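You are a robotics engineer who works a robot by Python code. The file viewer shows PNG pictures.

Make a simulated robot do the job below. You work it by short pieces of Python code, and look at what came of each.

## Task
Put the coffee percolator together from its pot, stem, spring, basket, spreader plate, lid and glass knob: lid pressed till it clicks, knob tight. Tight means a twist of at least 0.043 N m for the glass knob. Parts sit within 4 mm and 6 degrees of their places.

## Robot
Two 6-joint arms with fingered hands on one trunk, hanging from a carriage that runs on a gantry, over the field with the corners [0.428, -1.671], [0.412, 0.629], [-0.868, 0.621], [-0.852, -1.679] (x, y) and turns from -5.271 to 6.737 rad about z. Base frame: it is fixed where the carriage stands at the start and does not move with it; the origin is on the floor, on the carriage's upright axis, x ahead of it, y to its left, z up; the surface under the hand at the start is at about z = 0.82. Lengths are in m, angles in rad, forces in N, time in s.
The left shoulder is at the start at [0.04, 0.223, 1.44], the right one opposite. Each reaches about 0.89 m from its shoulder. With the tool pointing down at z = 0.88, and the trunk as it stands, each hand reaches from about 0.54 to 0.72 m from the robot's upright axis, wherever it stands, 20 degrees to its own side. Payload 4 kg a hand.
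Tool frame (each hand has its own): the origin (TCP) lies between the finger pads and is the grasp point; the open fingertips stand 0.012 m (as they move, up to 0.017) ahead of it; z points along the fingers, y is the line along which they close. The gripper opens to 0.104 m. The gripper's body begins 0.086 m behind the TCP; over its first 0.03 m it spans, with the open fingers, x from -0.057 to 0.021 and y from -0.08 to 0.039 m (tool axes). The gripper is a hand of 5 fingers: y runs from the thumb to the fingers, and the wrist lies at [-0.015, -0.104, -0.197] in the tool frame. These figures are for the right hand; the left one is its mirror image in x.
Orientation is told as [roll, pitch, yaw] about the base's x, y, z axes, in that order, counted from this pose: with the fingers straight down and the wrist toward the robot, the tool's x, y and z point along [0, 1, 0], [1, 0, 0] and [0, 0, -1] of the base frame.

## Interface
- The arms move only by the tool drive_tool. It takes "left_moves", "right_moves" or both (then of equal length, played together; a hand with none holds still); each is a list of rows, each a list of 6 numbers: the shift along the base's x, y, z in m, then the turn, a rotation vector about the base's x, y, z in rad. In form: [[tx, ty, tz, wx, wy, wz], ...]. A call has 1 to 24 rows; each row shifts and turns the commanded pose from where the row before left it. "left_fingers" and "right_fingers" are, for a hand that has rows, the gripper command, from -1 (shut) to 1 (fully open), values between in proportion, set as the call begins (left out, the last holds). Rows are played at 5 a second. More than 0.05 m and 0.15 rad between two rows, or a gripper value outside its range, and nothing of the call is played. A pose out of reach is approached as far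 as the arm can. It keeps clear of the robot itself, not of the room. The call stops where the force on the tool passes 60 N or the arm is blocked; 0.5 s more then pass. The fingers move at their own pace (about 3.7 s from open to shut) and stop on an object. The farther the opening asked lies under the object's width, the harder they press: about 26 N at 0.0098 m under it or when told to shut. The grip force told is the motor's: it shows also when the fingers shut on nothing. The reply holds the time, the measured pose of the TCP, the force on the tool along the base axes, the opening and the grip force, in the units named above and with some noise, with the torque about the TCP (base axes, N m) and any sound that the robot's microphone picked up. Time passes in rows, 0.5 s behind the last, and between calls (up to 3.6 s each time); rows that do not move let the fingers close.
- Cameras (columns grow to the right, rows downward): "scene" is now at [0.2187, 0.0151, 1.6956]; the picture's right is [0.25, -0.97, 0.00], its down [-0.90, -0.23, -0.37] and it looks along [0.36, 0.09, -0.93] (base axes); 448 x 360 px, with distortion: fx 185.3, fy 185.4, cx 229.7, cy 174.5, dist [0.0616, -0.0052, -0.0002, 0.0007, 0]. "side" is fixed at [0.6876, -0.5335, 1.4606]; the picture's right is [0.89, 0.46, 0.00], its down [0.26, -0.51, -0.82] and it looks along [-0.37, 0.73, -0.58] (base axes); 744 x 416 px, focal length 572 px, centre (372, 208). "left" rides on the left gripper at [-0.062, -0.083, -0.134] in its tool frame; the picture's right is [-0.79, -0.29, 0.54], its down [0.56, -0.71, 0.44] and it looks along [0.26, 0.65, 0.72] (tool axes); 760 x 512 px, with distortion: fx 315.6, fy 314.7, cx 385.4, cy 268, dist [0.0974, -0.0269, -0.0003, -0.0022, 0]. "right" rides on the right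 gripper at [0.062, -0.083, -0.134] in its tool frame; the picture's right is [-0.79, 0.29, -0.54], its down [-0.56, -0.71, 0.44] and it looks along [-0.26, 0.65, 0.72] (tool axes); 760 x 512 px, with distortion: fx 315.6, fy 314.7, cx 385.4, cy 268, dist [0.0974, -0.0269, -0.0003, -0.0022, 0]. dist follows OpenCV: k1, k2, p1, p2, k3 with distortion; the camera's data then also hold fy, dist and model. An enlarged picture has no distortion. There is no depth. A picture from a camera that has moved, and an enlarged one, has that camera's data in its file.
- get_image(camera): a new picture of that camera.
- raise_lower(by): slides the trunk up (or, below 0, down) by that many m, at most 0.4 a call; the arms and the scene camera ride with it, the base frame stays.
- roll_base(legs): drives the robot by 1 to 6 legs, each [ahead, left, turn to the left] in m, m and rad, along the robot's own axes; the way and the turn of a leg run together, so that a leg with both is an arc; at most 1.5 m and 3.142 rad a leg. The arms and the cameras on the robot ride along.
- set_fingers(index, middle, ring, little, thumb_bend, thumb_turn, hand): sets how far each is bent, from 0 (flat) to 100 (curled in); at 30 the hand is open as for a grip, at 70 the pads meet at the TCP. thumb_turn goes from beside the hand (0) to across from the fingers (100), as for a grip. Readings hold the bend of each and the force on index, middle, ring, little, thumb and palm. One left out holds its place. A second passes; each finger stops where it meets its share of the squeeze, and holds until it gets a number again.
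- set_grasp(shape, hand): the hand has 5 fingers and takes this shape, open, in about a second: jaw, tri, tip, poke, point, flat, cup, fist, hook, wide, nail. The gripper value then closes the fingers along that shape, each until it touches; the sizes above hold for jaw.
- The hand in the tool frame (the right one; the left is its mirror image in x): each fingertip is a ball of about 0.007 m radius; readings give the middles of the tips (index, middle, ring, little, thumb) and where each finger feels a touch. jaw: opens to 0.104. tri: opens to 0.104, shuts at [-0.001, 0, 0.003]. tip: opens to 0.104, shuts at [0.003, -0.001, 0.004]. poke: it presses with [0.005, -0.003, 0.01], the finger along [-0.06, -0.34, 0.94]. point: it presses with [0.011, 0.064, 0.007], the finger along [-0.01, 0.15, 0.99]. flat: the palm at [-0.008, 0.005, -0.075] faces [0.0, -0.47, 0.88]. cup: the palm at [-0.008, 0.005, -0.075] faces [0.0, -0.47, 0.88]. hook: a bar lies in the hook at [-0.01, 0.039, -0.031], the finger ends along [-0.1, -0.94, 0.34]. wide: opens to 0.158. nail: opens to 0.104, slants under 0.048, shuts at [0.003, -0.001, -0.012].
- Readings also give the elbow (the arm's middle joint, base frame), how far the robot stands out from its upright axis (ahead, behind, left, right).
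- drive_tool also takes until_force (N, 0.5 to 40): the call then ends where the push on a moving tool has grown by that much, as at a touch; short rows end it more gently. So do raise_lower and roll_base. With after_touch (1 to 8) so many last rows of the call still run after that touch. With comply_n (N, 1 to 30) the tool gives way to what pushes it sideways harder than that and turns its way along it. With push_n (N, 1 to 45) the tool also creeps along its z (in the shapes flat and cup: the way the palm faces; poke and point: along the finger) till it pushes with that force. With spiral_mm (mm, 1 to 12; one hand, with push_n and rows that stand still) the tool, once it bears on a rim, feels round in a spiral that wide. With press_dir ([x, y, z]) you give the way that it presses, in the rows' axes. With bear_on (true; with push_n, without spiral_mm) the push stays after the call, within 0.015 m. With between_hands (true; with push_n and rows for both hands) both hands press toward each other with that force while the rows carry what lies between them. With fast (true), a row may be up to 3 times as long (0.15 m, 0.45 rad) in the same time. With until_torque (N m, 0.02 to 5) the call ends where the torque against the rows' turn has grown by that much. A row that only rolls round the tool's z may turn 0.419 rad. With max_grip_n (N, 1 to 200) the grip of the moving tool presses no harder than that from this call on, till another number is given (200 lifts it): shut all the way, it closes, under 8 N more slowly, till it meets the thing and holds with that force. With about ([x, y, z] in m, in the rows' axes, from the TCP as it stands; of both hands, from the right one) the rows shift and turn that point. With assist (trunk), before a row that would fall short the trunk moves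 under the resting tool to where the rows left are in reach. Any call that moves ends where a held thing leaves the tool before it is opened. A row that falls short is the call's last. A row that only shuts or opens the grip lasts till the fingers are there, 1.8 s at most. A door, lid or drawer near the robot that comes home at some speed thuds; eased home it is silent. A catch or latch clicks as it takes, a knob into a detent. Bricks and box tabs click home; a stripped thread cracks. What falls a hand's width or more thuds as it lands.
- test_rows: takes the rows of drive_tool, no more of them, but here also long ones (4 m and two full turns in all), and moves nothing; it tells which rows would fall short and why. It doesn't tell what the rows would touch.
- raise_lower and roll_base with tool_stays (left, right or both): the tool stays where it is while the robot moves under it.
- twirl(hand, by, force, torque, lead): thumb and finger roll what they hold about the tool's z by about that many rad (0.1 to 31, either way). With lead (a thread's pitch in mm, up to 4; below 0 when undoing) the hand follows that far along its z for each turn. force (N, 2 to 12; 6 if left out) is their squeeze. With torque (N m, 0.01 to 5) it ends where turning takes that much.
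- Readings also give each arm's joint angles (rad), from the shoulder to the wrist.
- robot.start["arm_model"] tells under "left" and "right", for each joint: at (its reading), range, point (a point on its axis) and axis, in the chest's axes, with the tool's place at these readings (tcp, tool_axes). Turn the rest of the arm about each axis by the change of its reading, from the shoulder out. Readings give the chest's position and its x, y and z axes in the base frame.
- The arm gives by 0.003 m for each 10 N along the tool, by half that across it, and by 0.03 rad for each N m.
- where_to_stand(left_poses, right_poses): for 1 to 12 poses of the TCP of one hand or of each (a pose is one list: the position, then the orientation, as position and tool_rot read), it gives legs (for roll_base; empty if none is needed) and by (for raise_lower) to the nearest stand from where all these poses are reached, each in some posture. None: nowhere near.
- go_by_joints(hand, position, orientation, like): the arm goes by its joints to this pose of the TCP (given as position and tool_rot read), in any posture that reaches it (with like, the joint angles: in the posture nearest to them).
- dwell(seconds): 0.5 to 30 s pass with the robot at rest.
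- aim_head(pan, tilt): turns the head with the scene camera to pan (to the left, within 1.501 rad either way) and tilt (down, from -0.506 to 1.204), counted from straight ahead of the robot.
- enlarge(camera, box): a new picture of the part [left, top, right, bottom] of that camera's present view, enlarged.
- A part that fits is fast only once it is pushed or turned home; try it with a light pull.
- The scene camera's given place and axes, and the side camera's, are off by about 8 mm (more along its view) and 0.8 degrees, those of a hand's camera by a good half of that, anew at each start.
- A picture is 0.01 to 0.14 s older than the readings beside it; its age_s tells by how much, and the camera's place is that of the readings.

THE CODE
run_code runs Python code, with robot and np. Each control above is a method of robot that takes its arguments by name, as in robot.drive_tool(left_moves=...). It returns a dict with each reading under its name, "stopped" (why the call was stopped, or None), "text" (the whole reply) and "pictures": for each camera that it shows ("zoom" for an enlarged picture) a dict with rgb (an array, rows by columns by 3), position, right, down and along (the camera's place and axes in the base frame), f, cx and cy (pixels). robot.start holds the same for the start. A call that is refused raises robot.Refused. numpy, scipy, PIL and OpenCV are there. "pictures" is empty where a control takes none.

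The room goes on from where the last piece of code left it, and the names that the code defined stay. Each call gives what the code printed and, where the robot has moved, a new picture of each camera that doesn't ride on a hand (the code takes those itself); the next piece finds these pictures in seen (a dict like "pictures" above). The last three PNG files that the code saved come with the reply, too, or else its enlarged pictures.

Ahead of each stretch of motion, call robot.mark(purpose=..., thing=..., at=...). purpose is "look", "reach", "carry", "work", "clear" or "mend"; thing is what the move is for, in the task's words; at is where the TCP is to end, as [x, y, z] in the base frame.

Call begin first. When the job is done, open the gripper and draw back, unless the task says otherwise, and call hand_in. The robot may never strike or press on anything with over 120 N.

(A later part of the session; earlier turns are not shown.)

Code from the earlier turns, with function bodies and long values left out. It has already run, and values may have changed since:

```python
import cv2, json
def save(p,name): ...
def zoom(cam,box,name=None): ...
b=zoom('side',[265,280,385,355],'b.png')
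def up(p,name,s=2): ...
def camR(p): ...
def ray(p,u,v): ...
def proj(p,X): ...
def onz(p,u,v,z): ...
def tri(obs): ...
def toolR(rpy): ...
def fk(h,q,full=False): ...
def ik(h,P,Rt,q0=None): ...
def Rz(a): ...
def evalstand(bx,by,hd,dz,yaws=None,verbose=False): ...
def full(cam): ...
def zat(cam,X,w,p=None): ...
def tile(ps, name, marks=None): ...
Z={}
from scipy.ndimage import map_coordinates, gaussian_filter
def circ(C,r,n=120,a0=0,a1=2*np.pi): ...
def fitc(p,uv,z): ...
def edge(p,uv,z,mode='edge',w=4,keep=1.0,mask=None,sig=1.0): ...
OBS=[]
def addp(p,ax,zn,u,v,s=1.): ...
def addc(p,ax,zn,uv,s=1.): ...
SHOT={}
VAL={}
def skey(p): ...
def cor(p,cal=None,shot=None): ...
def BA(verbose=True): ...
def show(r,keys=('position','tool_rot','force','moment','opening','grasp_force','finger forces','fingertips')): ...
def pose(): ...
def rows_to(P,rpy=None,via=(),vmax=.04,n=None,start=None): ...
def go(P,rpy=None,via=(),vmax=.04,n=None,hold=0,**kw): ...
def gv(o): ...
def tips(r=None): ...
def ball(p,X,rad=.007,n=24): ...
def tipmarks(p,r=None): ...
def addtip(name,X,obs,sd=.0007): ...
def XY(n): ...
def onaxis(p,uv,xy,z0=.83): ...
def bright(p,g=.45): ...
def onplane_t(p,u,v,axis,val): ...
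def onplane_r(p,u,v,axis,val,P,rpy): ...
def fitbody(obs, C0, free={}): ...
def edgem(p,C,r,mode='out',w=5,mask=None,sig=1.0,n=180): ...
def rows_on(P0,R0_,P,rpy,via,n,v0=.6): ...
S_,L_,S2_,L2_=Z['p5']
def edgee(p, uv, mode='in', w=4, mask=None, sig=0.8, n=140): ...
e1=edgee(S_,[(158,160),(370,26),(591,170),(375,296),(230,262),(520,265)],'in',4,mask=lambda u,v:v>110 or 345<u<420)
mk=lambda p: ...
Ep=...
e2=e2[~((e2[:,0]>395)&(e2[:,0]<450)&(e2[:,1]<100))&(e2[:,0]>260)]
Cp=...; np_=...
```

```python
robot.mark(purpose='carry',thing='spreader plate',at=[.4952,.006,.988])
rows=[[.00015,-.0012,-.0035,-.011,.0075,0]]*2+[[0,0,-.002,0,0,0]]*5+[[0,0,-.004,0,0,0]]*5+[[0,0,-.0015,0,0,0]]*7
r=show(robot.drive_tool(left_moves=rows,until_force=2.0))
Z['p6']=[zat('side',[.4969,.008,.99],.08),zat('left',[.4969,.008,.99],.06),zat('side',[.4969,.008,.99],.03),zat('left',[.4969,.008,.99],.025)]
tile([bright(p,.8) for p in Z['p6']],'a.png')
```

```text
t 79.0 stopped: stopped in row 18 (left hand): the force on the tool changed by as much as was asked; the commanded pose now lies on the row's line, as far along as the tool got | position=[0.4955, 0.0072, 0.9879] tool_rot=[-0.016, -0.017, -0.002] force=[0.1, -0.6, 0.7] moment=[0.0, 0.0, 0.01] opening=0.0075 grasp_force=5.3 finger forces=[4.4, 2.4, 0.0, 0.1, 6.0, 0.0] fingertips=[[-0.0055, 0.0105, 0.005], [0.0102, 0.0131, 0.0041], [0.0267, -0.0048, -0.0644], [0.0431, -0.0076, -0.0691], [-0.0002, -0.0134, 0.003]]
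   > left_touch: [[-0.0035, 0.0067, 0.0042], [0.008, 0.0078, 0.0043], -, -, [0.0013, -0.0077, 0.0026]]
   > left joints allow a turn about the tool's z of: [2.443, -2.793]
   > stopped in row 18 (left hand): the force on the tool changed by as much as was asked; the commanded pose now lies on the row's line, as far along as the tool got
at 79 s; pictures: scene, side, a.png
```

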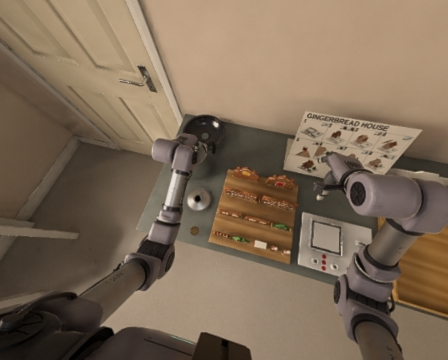

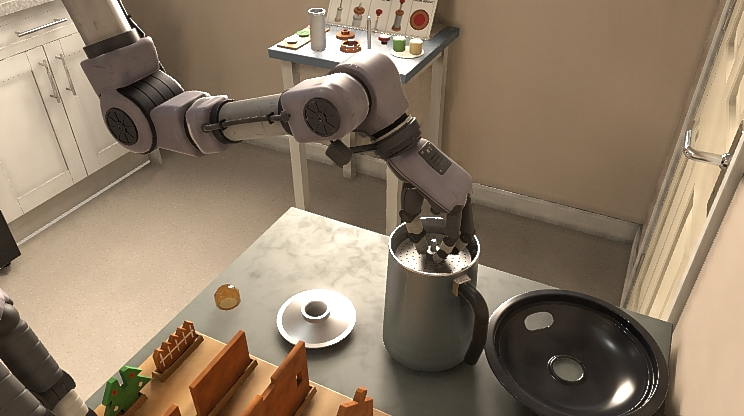

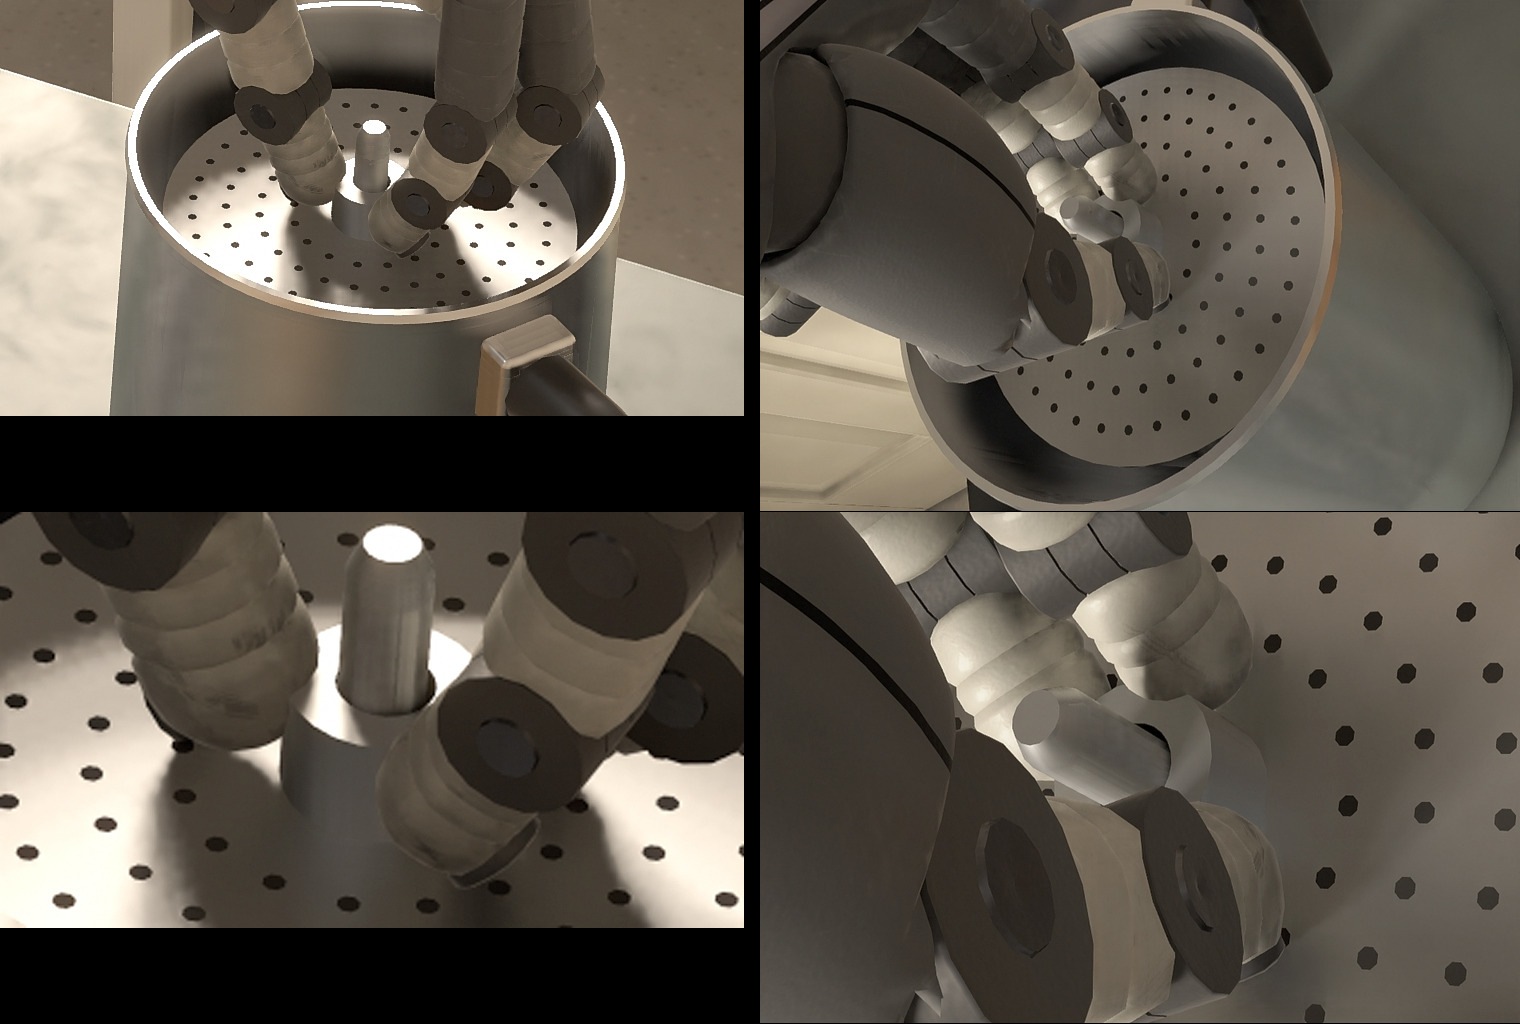

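```python
print('neck r',fitc(cor(b),[(242,166),(400,160),(318,216)],VAL['z_neck'])[:2], 'inner',fitc(cor(b),[(257,164),(386,156),(320,205),(324,113)],VAL['z_neck'])[:2])
robot.mark(purpose='clear',thing='spreader plate',at=[.495,.007,1.03])
r=show(robot.drive_tool(left_moves=[[0]*6],left_fingers=gv(.021)))
robot.mark(purpose='reach',thing='lid',at=[.337,-.037,.848])
P,R=pose()
up_=[[0,0,.006,0,0,0],[0,0,.014,0,0,0],[0,0,.02,0,0,0]]
rows=up_+rows_on(P+[0,0,.04],R,[.3372,-.0372,.876],[0,-.02,0],[[P[0],P[1],1.055],[.34,-.036,1.055],[.3372,-.0372,.96]],14)
t=robot.test_rows(left_moves=rows)['text']; print(t)
if t.startswith('every row'):
    r=show(robot.drive_tool(left_moves=rows,left_fingers=gv(.052)))
    Z['l1']=[zat('side',[.337,-.036,.85],.065),zat('left',[.337,-.036,.835],.062),zat('side',[.4969,.008,.99],.075),zat('scene',[.4969,.008,.99],.07)]
    mk=lambda p:proj(cor(p),np.r_[circ(np.r_[XY('lid'),VAL['z_lid']],VAL['r_lid'],40),circ(np.r_[XY('lid'),VAL['z_neck']],.0208,20),[np.r_[XY('stemin'),VAL['z_top']]],circ(np.r_[XY('stemin'),.975],.049,40)])
    tile([bright(p,.8) for p in Z['l1']],'a.png',[mk(p) for p in Z['l1']])
```

```text
neck r (array([ 0.337 , -0.0354,  0.8462]), np.float64(0.021084302106767653)) inner (array([ 0.3372, -0.0356,  0.8462]), np.float64(0.017048926188665565))
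t 80.5 stopped: None | position=[0.4954, 0.0072, 0.9876] tool_rot=[-0.016, -0.017, -0.002] force=[-0.2, -0.5, -0.7] moment=[0.03, 0.0, 0.04] opening=0.0221 grasp_force=0.1 finger forces=[0.1, 0.0, 0.0, 0.1, 0.1, 0.0] fingertips=[[-0.0069, 0.0179, 0.0038], [0.0104, 0.0188, 0.0048], [0.026, -0.0066, -0.0563], [0.0421, -0.01, -0.0627], [-0.0009, -0.0194, 0.0033]]
   > left_mean force: [-0.08, 0.06, 0.42]
   > right_mean force: [0.09, 0.02, -0.13]
   > left joints allow a turn about the tool's z of: [2.443, -2.793]
left hand would fall short: row 9, 10 (row 9: the arm would meet the robot's body; short by 0.005 m and 0.0 rad; another posture of the arm reaches the last pose; with assist the robot looks for a place from which the rows are in reach)
left fingertips at the last pose, as now bent (base frame): [[0.355, -0.045, 0.873], [0.355, -0.028, 0.873], [0.329, -0.012, 0.932], [0.327, 0.004, 0.939], [0.318, -0.038, 0.873]]
at 80 s; pictures: scene, side
```

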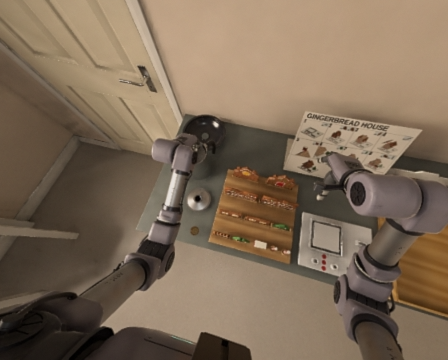

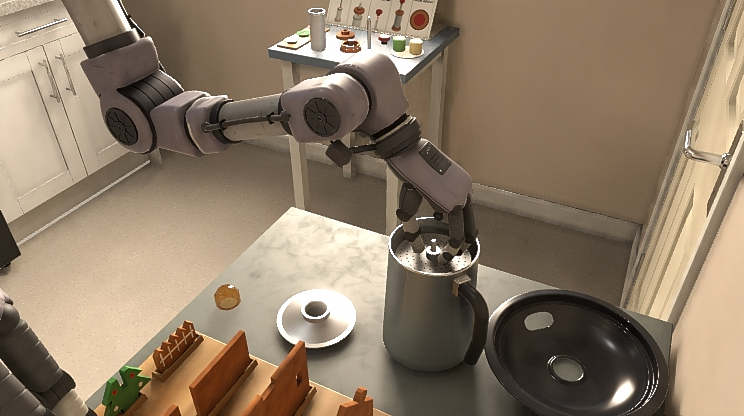

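```python
rows=up_+rows_on(P+[0,0,.04],R,[.3368,-.0370,.876],[0,-.02,-.45],[[P[0],P[1],1.055],[.34,-.025,1.055],[.3368,-.0370,.96]],14)
t=robot.test_rows(left_moves=rows)['text']; print(t)
if t.startswith('every row'):
    r=show(robot.drive_tool(left_moves=rows,left_fingers=gv(.052)))
    Z['l1']=[zat('side',[.337,-.036,.85],.065),zat('left',[.337,-.036,.835],.062),zat('side',[.4969,.008,.99],.075),zat('scene',[.4969,.008,.99],.07)]
    mk=lambda p:proj(cor(p),np.r_[circ(np.r_[XY('lid'),VAL['z_lid']],VAL['r_lid'],40),circ(np.r_[XY('lid'),VAL['z_neck']],.021,20),[np.r_[XY('stemin'),VAL['z_top']]],circ(np.r_[XY('stemin'),.975],.049,40)])
    tile([bright(p,.8) for p in Z['l1']],'a.png',[mk(p) for p in Z['l1']])
```

```text
every row is in reach
left fingertips at the last pose, as now bent (base frame): [[0.35, -0.052, 0.873], [0.358, -0.037, 0.873], [0.341, -0.011, 0.932], [0.346, 0.005, 0.939], [0.32, -0.03, 0.873]]
t 84.3 stopped: None | position=[0.3369, -0.0362, 0.8766] tool_rot=[-0.007, -0.019, -0.445] force=[0.0, -0.1, 0.0] moment=[-0.04, -0.01, -0.05] opening=0.0501 grasp_force=0.1 finger forces=[0.1, 0.0, 0.0, 0.0, 0.1, 0.0] fingertips=[[-0.0087, 0.0332, 0.0046], [0.0103, 0.0328, 0.0035], [0.026, -0.0066, -0.0563], [0.0421, -0.0102, -0.0619], [0.0001, -0.0331, 0.0028]]
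   > left joints allow a turn about the tool's z of: [1.745, -0.524]
at 84 s; pictures: scene, side, a.png
```

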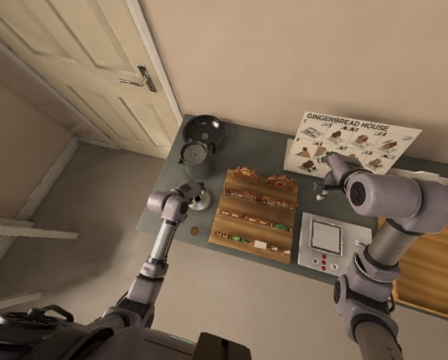

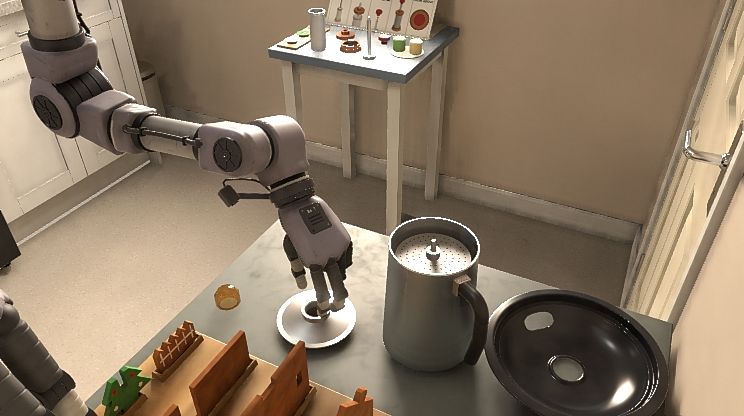

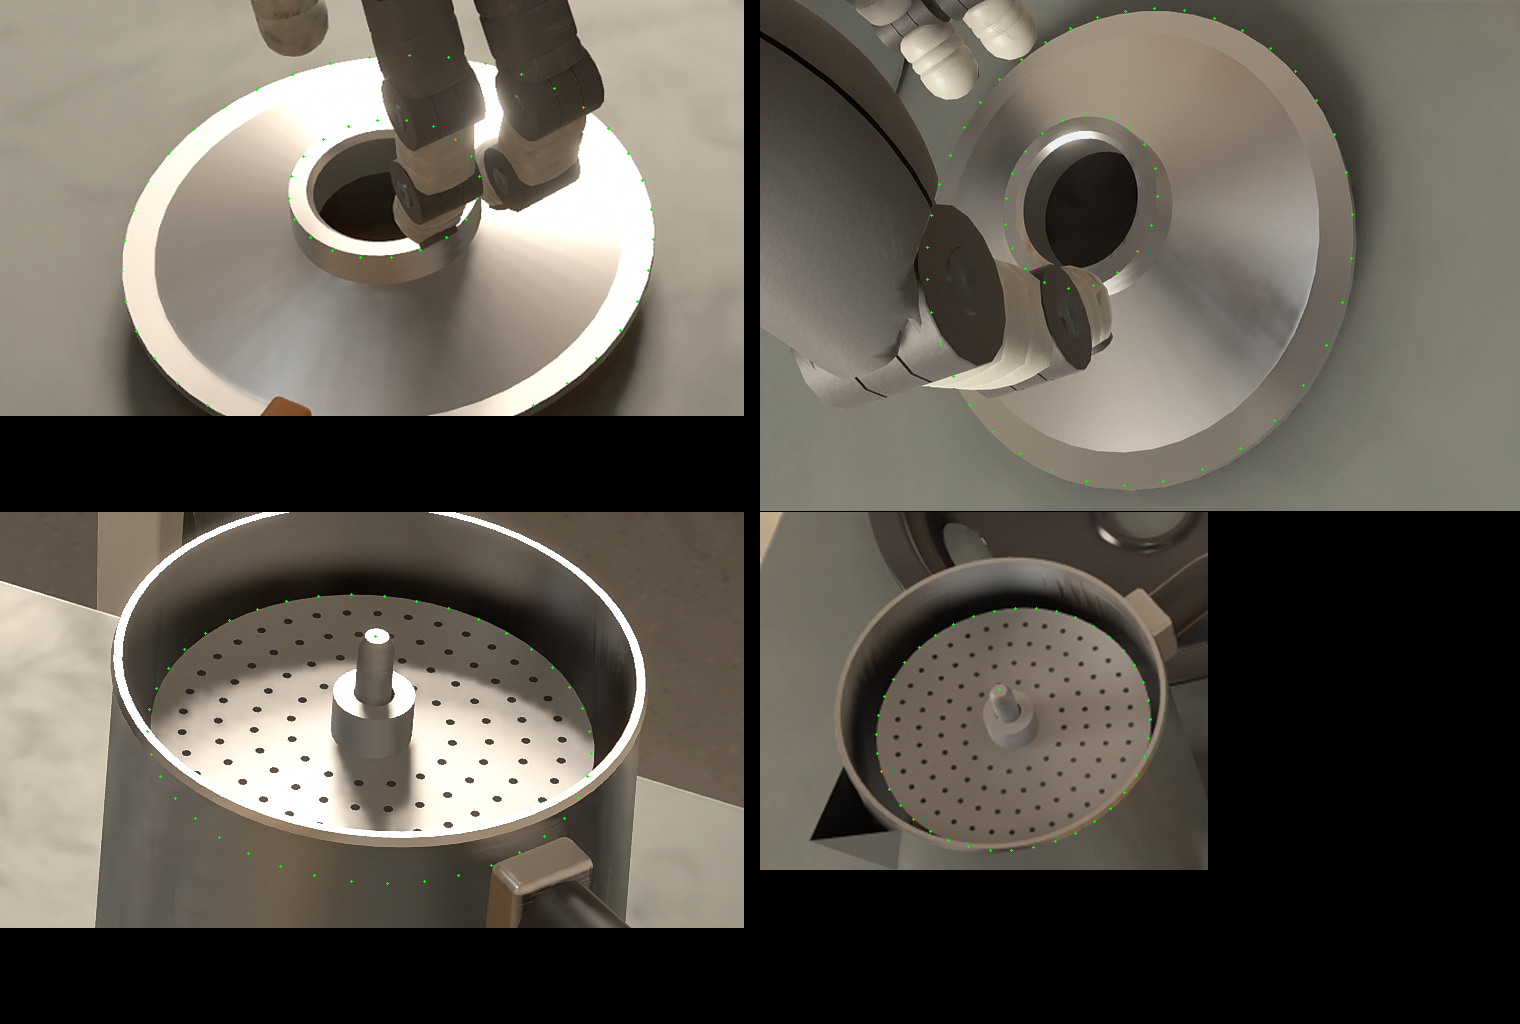

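```python
L_=Z['l1'][1]
Eq=edgem(L_,np.r_[XY('lid'),VAL['z_lid']],VAL['r_lid'],'in',w=8,mask=lambda u,v:(u>310 or v>420))
Ch,rr,_=fitc(cor(L_),Eq,VAL['z_lid']); print(Ch,rr,XY('lid'))
rpy=[0,-.02,-.45]; tgt=np.r_[(Ch[:2]+XY('lid'))/2,.8465]-toolR(rpy)@[.001,.0008,.004]; print(tgt)
rows=rows_to(tgt,rpy,n=5)+[[0,0,-.0012,0,0,0]]*6
r=show(robot.drive_tool(left_moves=rows,until_force=1.8))
Z['l2']=[zat('side',[.337,-.036,.845],.045),zat('left',[.337,-.036,.845],.04)]
tile([bright(p,.8) for p in Z['l2']],'a.png')
```

```text
[ 0.3369 -0.0359  0.8297] 0.059051438755456515 [ 0.3375 -0.0364]
[ 0.336  -0.0366  0.8505]
t 87.2 stopped: stopped in row 10 (left hand): the force on the tool changed by as much as was asked; the commanded pose now lies on the row's line, as far along as the tool got | position=[0.3357, -0.0387, 0.8464] tool_rot=[-0.006, -0.019, -0.453] force=[-0.5, -0.5, 0.3] moment=[0.01, -0.01, 0.04] opening=0.0506 grasp_force=0.1 finger forces=[0.1, 0.0, 0.0, 0.1, 0.3, 0.1] fingertips=[[-0.0087, 0.0332, 0.0046], [0.0103, 0.0328, 0.0035], [0.026, -0.0066, -0.0563], [0.0421, -0.0102, -0.0619], [-0.0004, -0.0344, 0.0032]]
   > left_touch: [-, -, -, -, [0.0013, -0.0335, 0.0106]]
   > left joints allow a turn about the tool's z of: [2.269, -0.524]
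   > stopped in row 10 (left hand): the force on the tool changed by as much as was asked; the commanded pose now lies on the row's line, as far along as the tool got
at 87 s; pictures: scene, side, a.png
```

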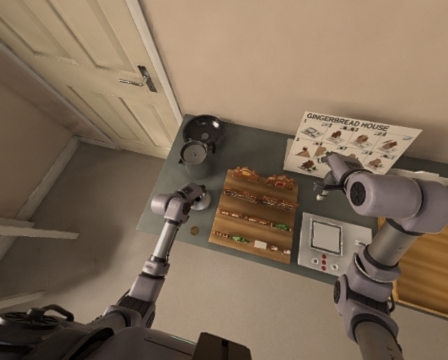

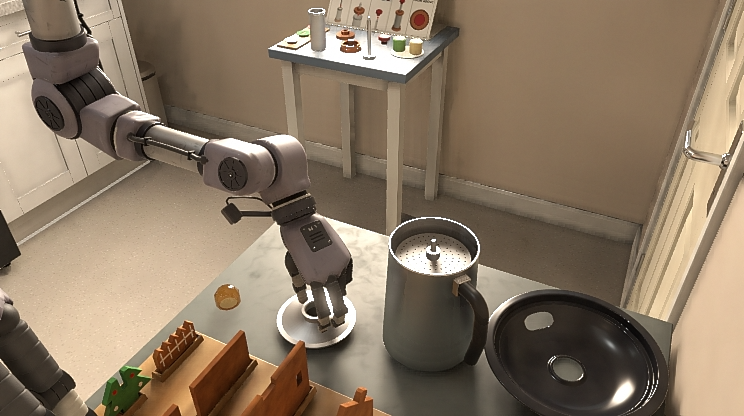

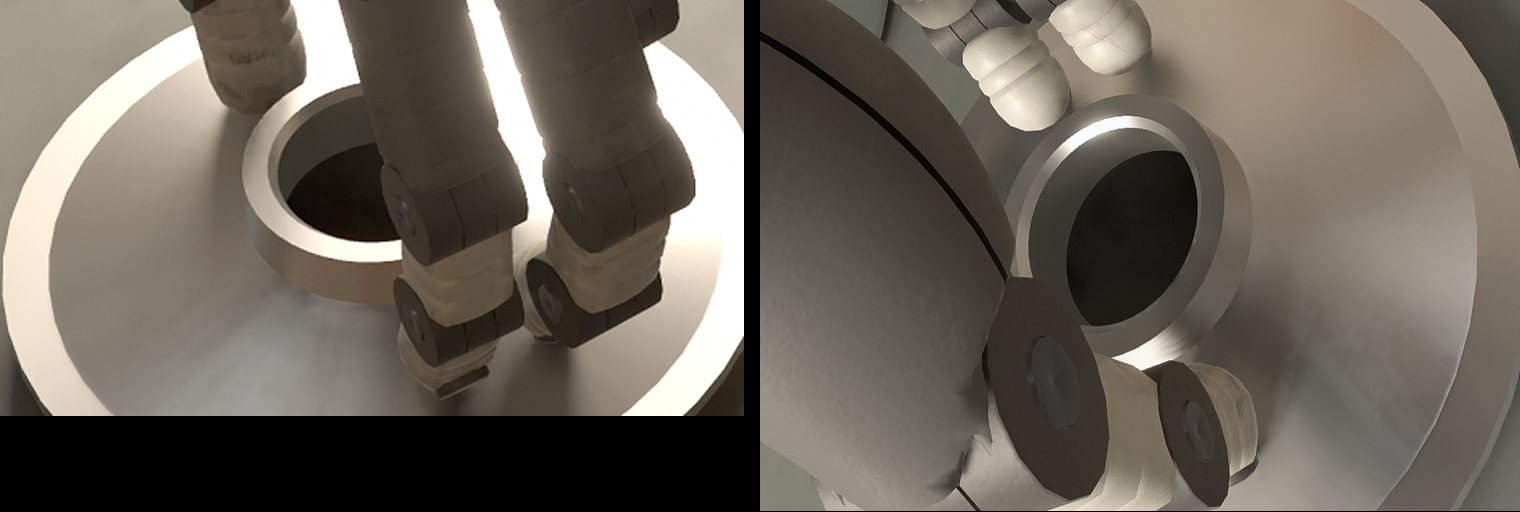

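```python
r=show(robot.drive_tool(left_moves=[[.0005,.0012,0,0,0,0]]+[[0]*6]*6,left_fingers=-1,max_grip_n=7.9,push_n=2.5))
robot.mark(purpose='carry',thing='lid',at=[.496,.009,1.015])
if r['left_finger forces'][4]>3:
    r=show(robot.drive_tool(left_moves=[[0,0,.004,0,0,0],[0,0,.007,0,0,0],[0,0,.008,0,0,0],[0,0,.008,0,0,0]]))
Z['l3']=[zat('side',[.337,-.036,.855],.075),zat('left',[.337,-.036,.87],.04)]
tile([bright(p,.8) for p in Z['l3']],'a.png')
```

```text
t 89.1 stopped: None | position=[0.3378, -0.0363, 0.849] tool_rot=[0.003, -0.023, -0.455] force=[0.0, -0.6, 2.6] moment=[-0.01, -0.12, -0.02] opening=0.0355 grasp_force=7.8 finger forces=[1.6, 5.0, 0.0, 0.0, 5.3, 0.0] fingertips=[[-0.0078, 0.022, 0.004], [0.0093, 0.024, 0.0035], [0.0256, -0.0071, -0.0568], [0.0421, -0.0104, -0.0629], [0.0004, -0.0289, 0.0028]]
   > left_mean force: [0.23, -0.71, 3.67]
   > left_touch: [[-0.0062, 0.0171, 0.0039], [0.006, 0.0203, 0.0117], -, -, [0.0014, -0.0241, 0.0042]]
   > right_mean force: [0.02, -0.01, -0.03]
   > left joints allow a turn about the tool's z of: [2.094, -0.524]
t 90.5 stopped: None | position=[0.3367, -0.0382, 0.8736] tool_rot=[-0.002, -0.016, -0.454] force=[0.7, 0.2, -0.6] moment=[0.01, -0.05, 0.02] opening=0.0343 grasp_force=8.2 finger forces=[2.7, 5.2, 0.1, 0.1, 7.3, 0.1] fingertips=[[-0.0072, 0.0218, 0.0042], [0.0103, 0.0224, 0.0046], [0.0273, -0.0047, -0.064], [0.0429, -0.0068, -0.0707], [0.0002, -0.0277, 0.0032]]
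   > left_touch: [[-0.0063, 0.0169, 0.0037], [0.0085, 0.018, 0.0065], -, -, [0.0008, -0.023, 0.0045]]
   > left joints allow a turn about the tool's z of: [1.745, -0.524]
at 91 s; pictures: scene, side, a.png
```

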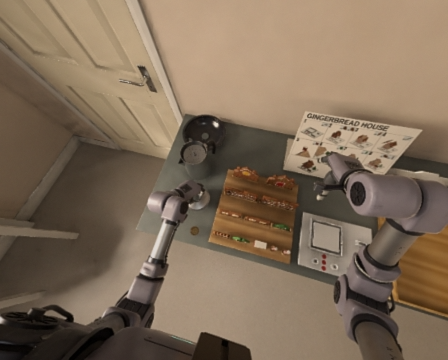

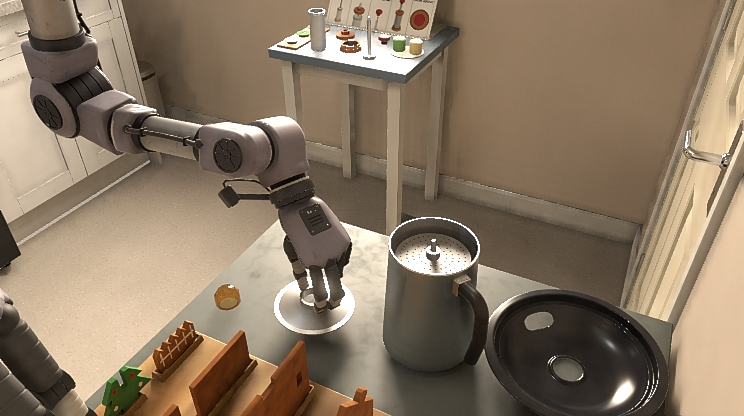

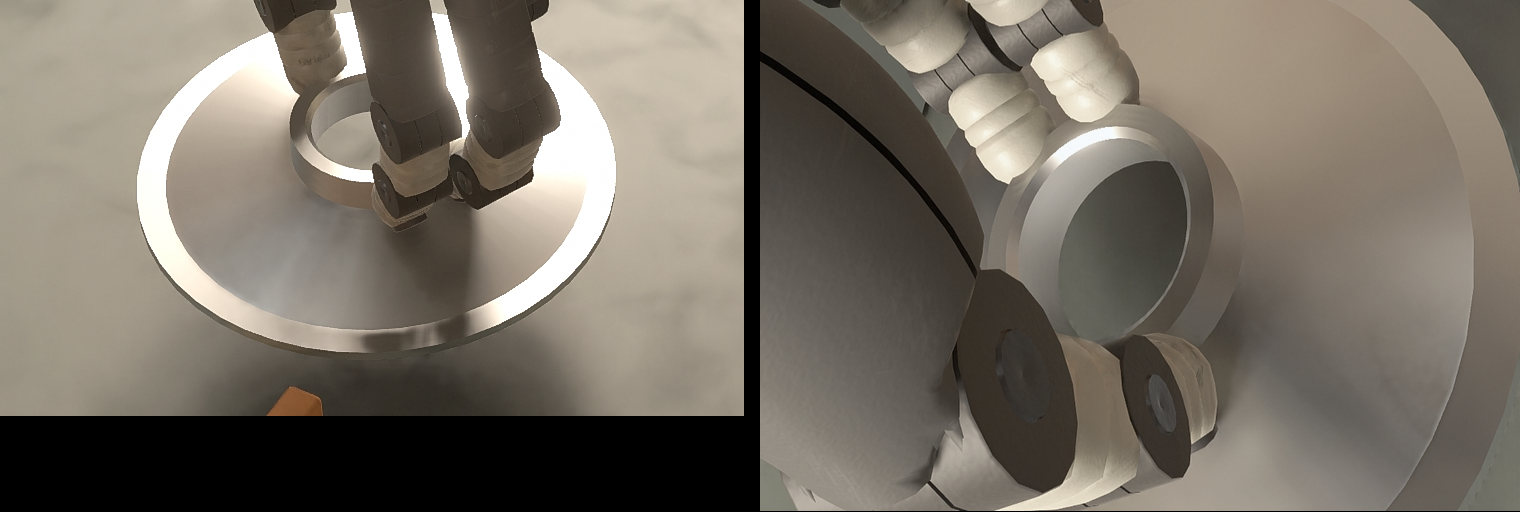

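```python
S_,L_=Z['l3']
e1=edgee(S_,[(137,190),(616,170),(360,352),(250,26),(200,305),(540,295),(560,70)],'in',4,mask=lambda u,v:v>90 or u<260)
e2=edgee(L_,[(250,245),(350,127),(441,215),(400,135),(270,180),(425,275)],'edge',3,mask=lambda u,v:v<250)
e3=edgee(L_,[(713,250),(690,120),(600,5),(690,390),(605,505),(650,50)],'edge',4,mask=lambda u,v:u>600)
e4=edgee(S_,[(166,190),(588,170),(370,329),(230,292),(520,278),(255,55)],'out',4,mask=lambda u,v:v>110 or u<260)
Cl,nl=fitbody([(S_,0,VAL['r_lid'],e1),(S_,0,'ri',e4),(L_,0,'ri',e3),(L_,.0165,.017,e2)],[.336,-.037,.855],{'ri':.052})
P,R=pose(); print('neck top in tool',R.T@(Cl+.0165*nl-P),'axis in tool',R.T@nl)
r=show(robot.dwell(seconds=1.0))
L3=zat('left',[.337,-.036,.87],.04)
print(L3['cx'],L_['cx'],L3['cy'],L_['cy'])
tile([bright(S_,.8),bright(L_,.8),bright(L3,.8)],'a.png',[np.r_[e1,e4],np.r_[e2,e3],np.r_[e2,e3]+[L3['cx']-L_['cx'],L3['cy']-L_['cy']]])
```

```text
C [ 0.3357 -0.035   0.8562] n [ 0.025  -0.0124  0.9996] {'ri': np.float64(0.0521)} res [12.1, 5.5, 4.8, 7.2]
neck top in tool [ 0.0024 -0.0019  0.0009] axis in tool [-0.0022  0.044  -0.999 ]
t 91.5 stopped: None | position=[0.3367, -0.0382, 0.8736] tool_rot=[-0.002, -0.016, -0.454] force=[1.1, -0.8, 0.4] moment=[-0.01, 0.01, 0.0] opening=0.0343 grasp_force=8.1 finger forces=[2.7, 5.1, 0.0, 0.0, 7.3, 0.0] fingertips=[[-0.0072, 0.0218, 0.0042], [0.0103, 0.0224, 0.0046], [0.0273, -0.0047, -0.064], [0.0429, -0.0068, -0.0707], [0.0002, -0.0277, 0.0032]]
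   > left_mean force: [0.01, 0.11, -0.53]
   > left_touch: [[-0.0062, 0.0171, 0.0027], [0.0077, 0.0183, 0.0058], -, -, [0.0006, -0.0234, 0.0037]]
   > right_mean force: [-0.09, 0.12, 0.11]
332.1 332.1 -14.2 -14.2
at 92 s; pictures: scene, side, a.png
```

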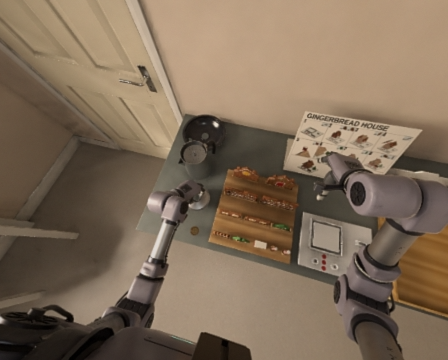

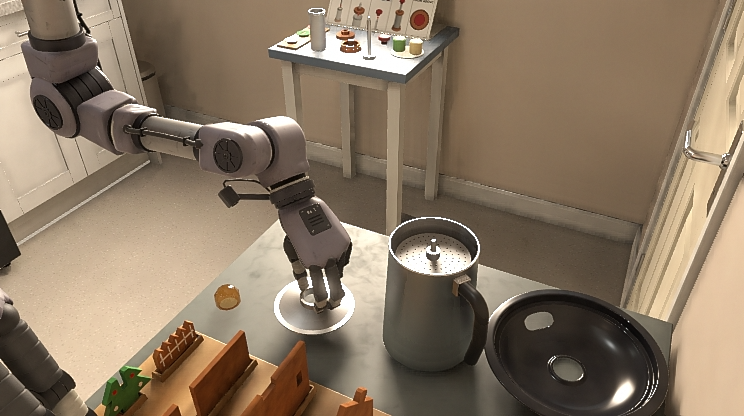

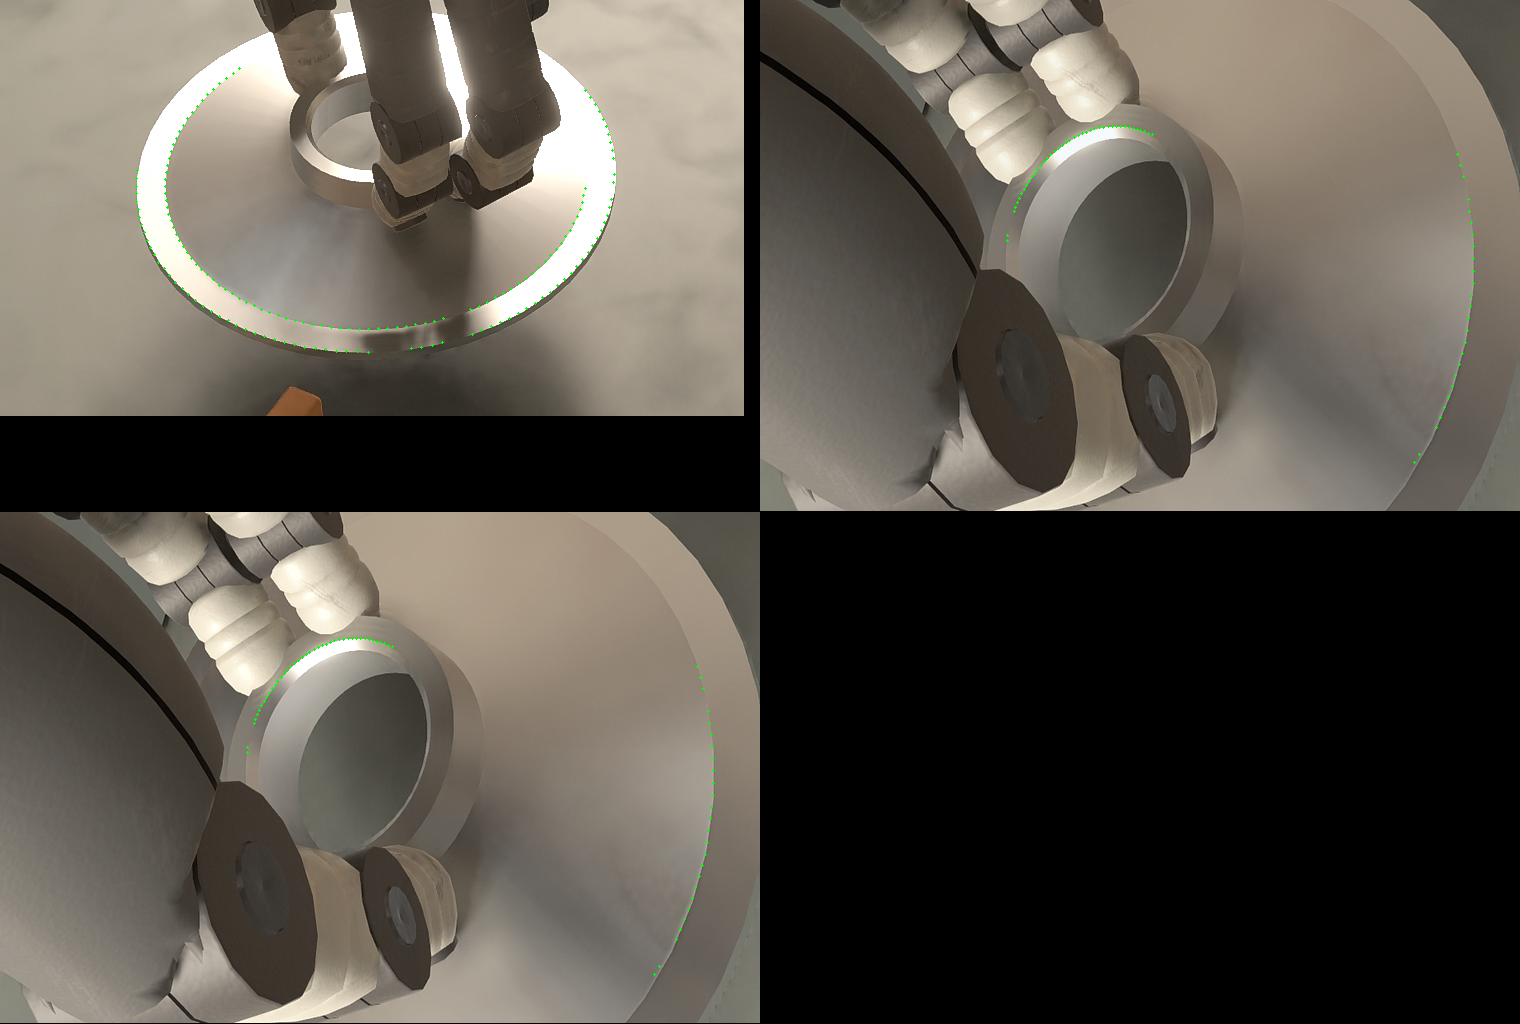

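```python
fl_t=R.T@(Cl-P); rpy=[0,-.044,-.1]; tgt=np.r_[XY('pot'),1.0145]-toolR(rpy)@fl_t; print(fl_t,tgt)
robot.mark(purpose='carry',thing='lid',at=(tgt-[0,0,.016]).tolist())
rows=rows_to(tgt,rpy,via=[[.337,-.035,.97],[.345,-.02,1.06],[.49,.008,1.06]],vmax=.025)+[[0]*6]
t=robot.test_rows(left_moves=rows)['text']; print(t)
if t.startswith('every row'):
    r=show(robot.drive_tool(left_moves=rows))
    Z['l4']=[zat('side',[.497,.01,1.008],.09),zat('left',[.497,.01,1.005],.068),zat('scene',[.497,.01,1.01],.07),zat('left',[.497,.01,1.03],.03)]
    tile([bright(p,.8) for p in Z['l4']],'a.png')
```

```text
[ 0.0025 -0.0026  0.0173] [0.4987 0.0073 1.0319]
every row is in reach
left fingertips at the last pose, as now bent (base frame): [[0.52, -0.001, 1.03], [0.522, 0.016, 1.03], [0.493, 0.036, 1.097], [0.493, 0.052, 1.103], [0.471, 0.011, 1.028]]
t 95.9 stopped: None | position=[0.4981, 0.0089, 1.0325] tool_rot=[0.008, -0.046, -0.102] force=[-0.1, 0.3, 0.1] moment=[0.03, 0.01, 0.0] opening=0.0339 grasp_force=8.2 finger forces=[2.7, 4.9, 0.0, 0.0, 7.4, 0.0] fingertips=[[-0.0072, 0.0218, 0.0042], [0.0103, 0.0224, 0.0046], [0.0273, -0.0047, -0.064], [0.0429, -0.0068, -0.0707], [0.0002, -0.0277, 0.0032]]
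   > left_touch: [[-0.0055, 0.0167, 0.0028], [0.0078, 0.0176, 0.0063], -, -, [0.0013, -0.0222, 0.0045]]
   > left joints allow a turn about the tool's z of: [1.745, -0.873]
at 96 s; pictures: scene, side, a.png
```

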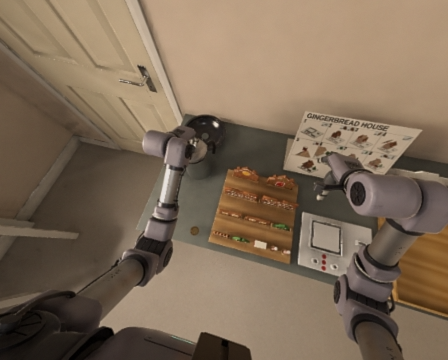

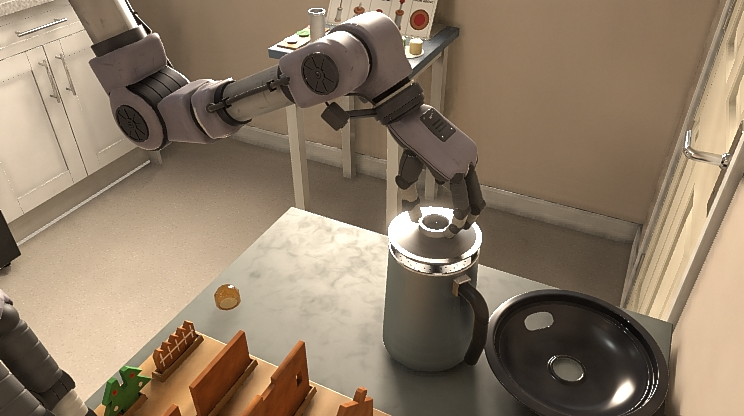

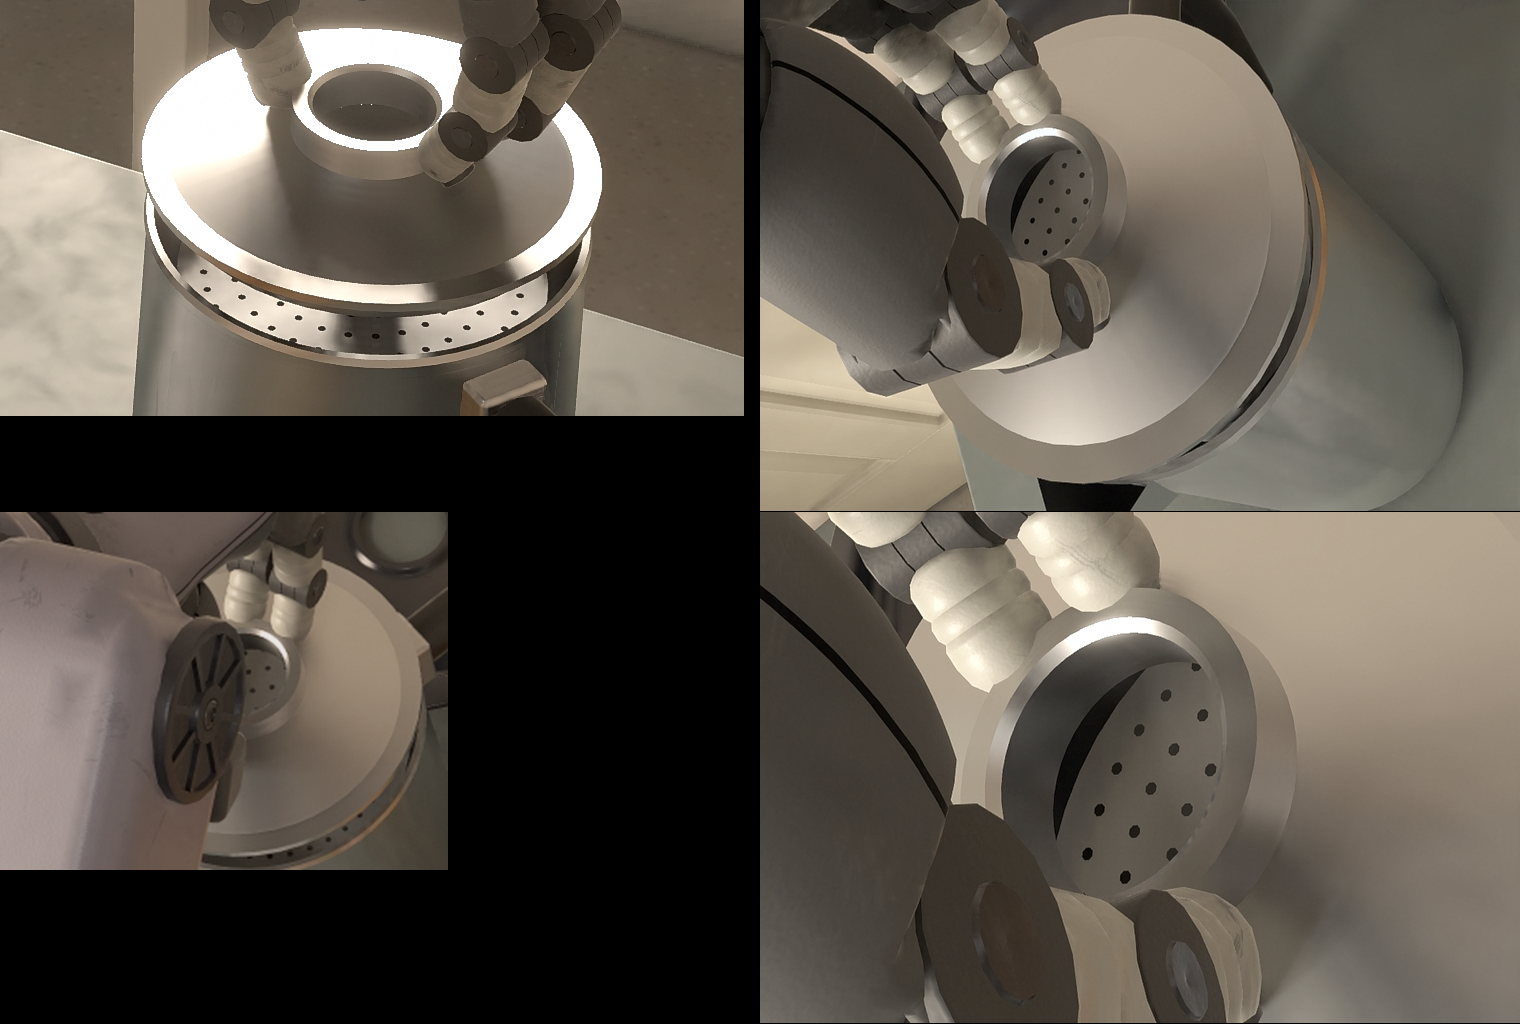

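```python
S_,L_,C_,L2_=Z['l4']
e1=edgee(S_,[(142,155),(370,28),(602,178),(390,303),(200,248),(545,262)],'in',3,mask=lambda u,v:(v>110 and not(480<u<535)) or 320<u<450)
e2=edgee(L_,[(370,14),(545,205),(330,483),(190,425),(480,398),(500,80)],'in',4,mask=lambda u,v:(v<140 and u>310) or (v>440 and u<390))
e3=edgee(S_,[(307,100),(442,104),(372,64),(378,140),(325,127),(420,75)],'out',3,n=60)
e4=edgee(L_,[(512,205),(320,445),(200,395),(450,370),(370,34),(470,90)],'in',4,mask=lambda u,v:v>250 and (u>400 or v>400))
Cl,nl=fitbody([(S_,0,VAL['r_lid'],e1),(L_,0,VAL['r_lid'],e2),(S_,'h','rn',e3),(L_,0,'ri',e4)],[.497,.01,1.015],{'ri':.052,'h':.0165,'rn':.017})
print(XY('pot'))
mk=lambda p:proj(cor(p),np.r_[circ(np.r_[XY('pot'),VAL['z_rim']],VAL['r_rimin'],60)])
tile([bright(S_,.8),bright(L_,.8)],'a.png',[np.r_[e1,e3,mk(S_)],np.r_[e2,e4,mk(L_)]])
```

```text
C [0.4969 0.0101 1.013 ] n [-0.0071  0.0215  0.9997] {'ri': np.float64(0.0519), 'h': np.float64(0.0174), 'rn': np.float64(0.017)} res [2.4, 4.2, 1.6, 4.3]
[0.4971 0.01  ]
at 96 s; pictures: a.png
```

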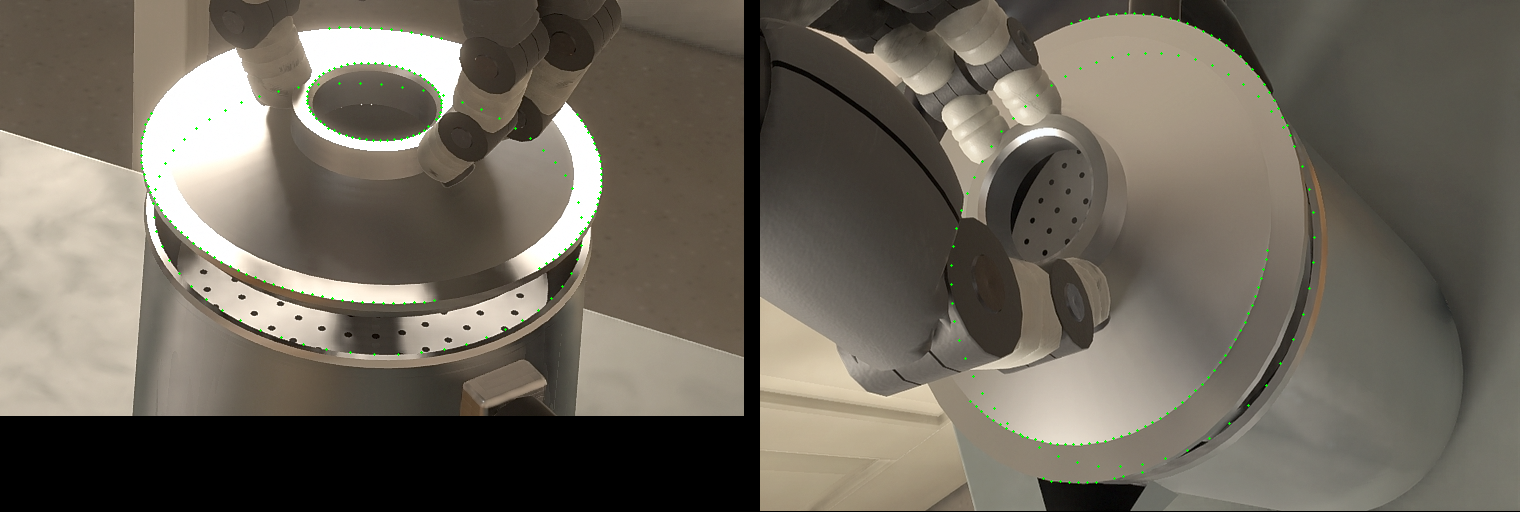

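```python
rows=[[.00015,-.0002,-.002,.01,.0035,0]]*2+[[0,0,-.0016,0,0,0]]*9
r=show(robot.drive_tool(left_moves=rows,until_force=3.0))
Z['l5']=[zat('side',[.497,.01,1.0],.09),zat('left',[.497,.01,1.0],.068),zat('scene',[.497,.01,1.0],.07),zat('side',[.52,-.04,.995],.04)]
mk=lambda p:proj(cor(p),np.r_[circ(np.r_[XY('pot'),.9977],VAL['r_lid'],60)])
tile([bright(p,.8) for p in Z['l5']],'a.png',[mk(p) for p in Z['l5']])
```

```text
t 98.5 stopped: stopped in row 11 (left hand): the force on the tool changed by as much as was asked; the commanded pose now lies on the row's line, as far along as the tool got | position=[0.4984, 0.0082, 1.0188] tool_rot=[0.019, -0.04, -0.103] force=[-0.6, 0.1, 1.0] moment=[0.02, 0.05, -0.01] opening=0.0339 grasp_force=8.0 finger forces=[2.7, 5.0, 0.1, 0.1, 9.0, 0.0] fingertips=[[-0.0072, 0.0218, 0.0042], [0.0103, 0.0224, 0.0046], [0.0273, -0.0047, -0.064], [0.0429, -0.0068, -0.0707], [0.0002, -0.0277, 0.0032]]
   > left_touch: [[-0.0062, 0.0165, 0.0027], [0.0081, 0.0183, 0.0062], -, -, [0.0016, -0.025, 0.0053]]
   > left joints allow a turn about the tool's z of: [1.745, -0.873]
   > stopped in row 11 (left hand): the force on the tool changed by as much as was asked; the commanded pose now lies on the row's line, as far along as the tool got
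at 99 s; pictures: scene, side, a.png
```

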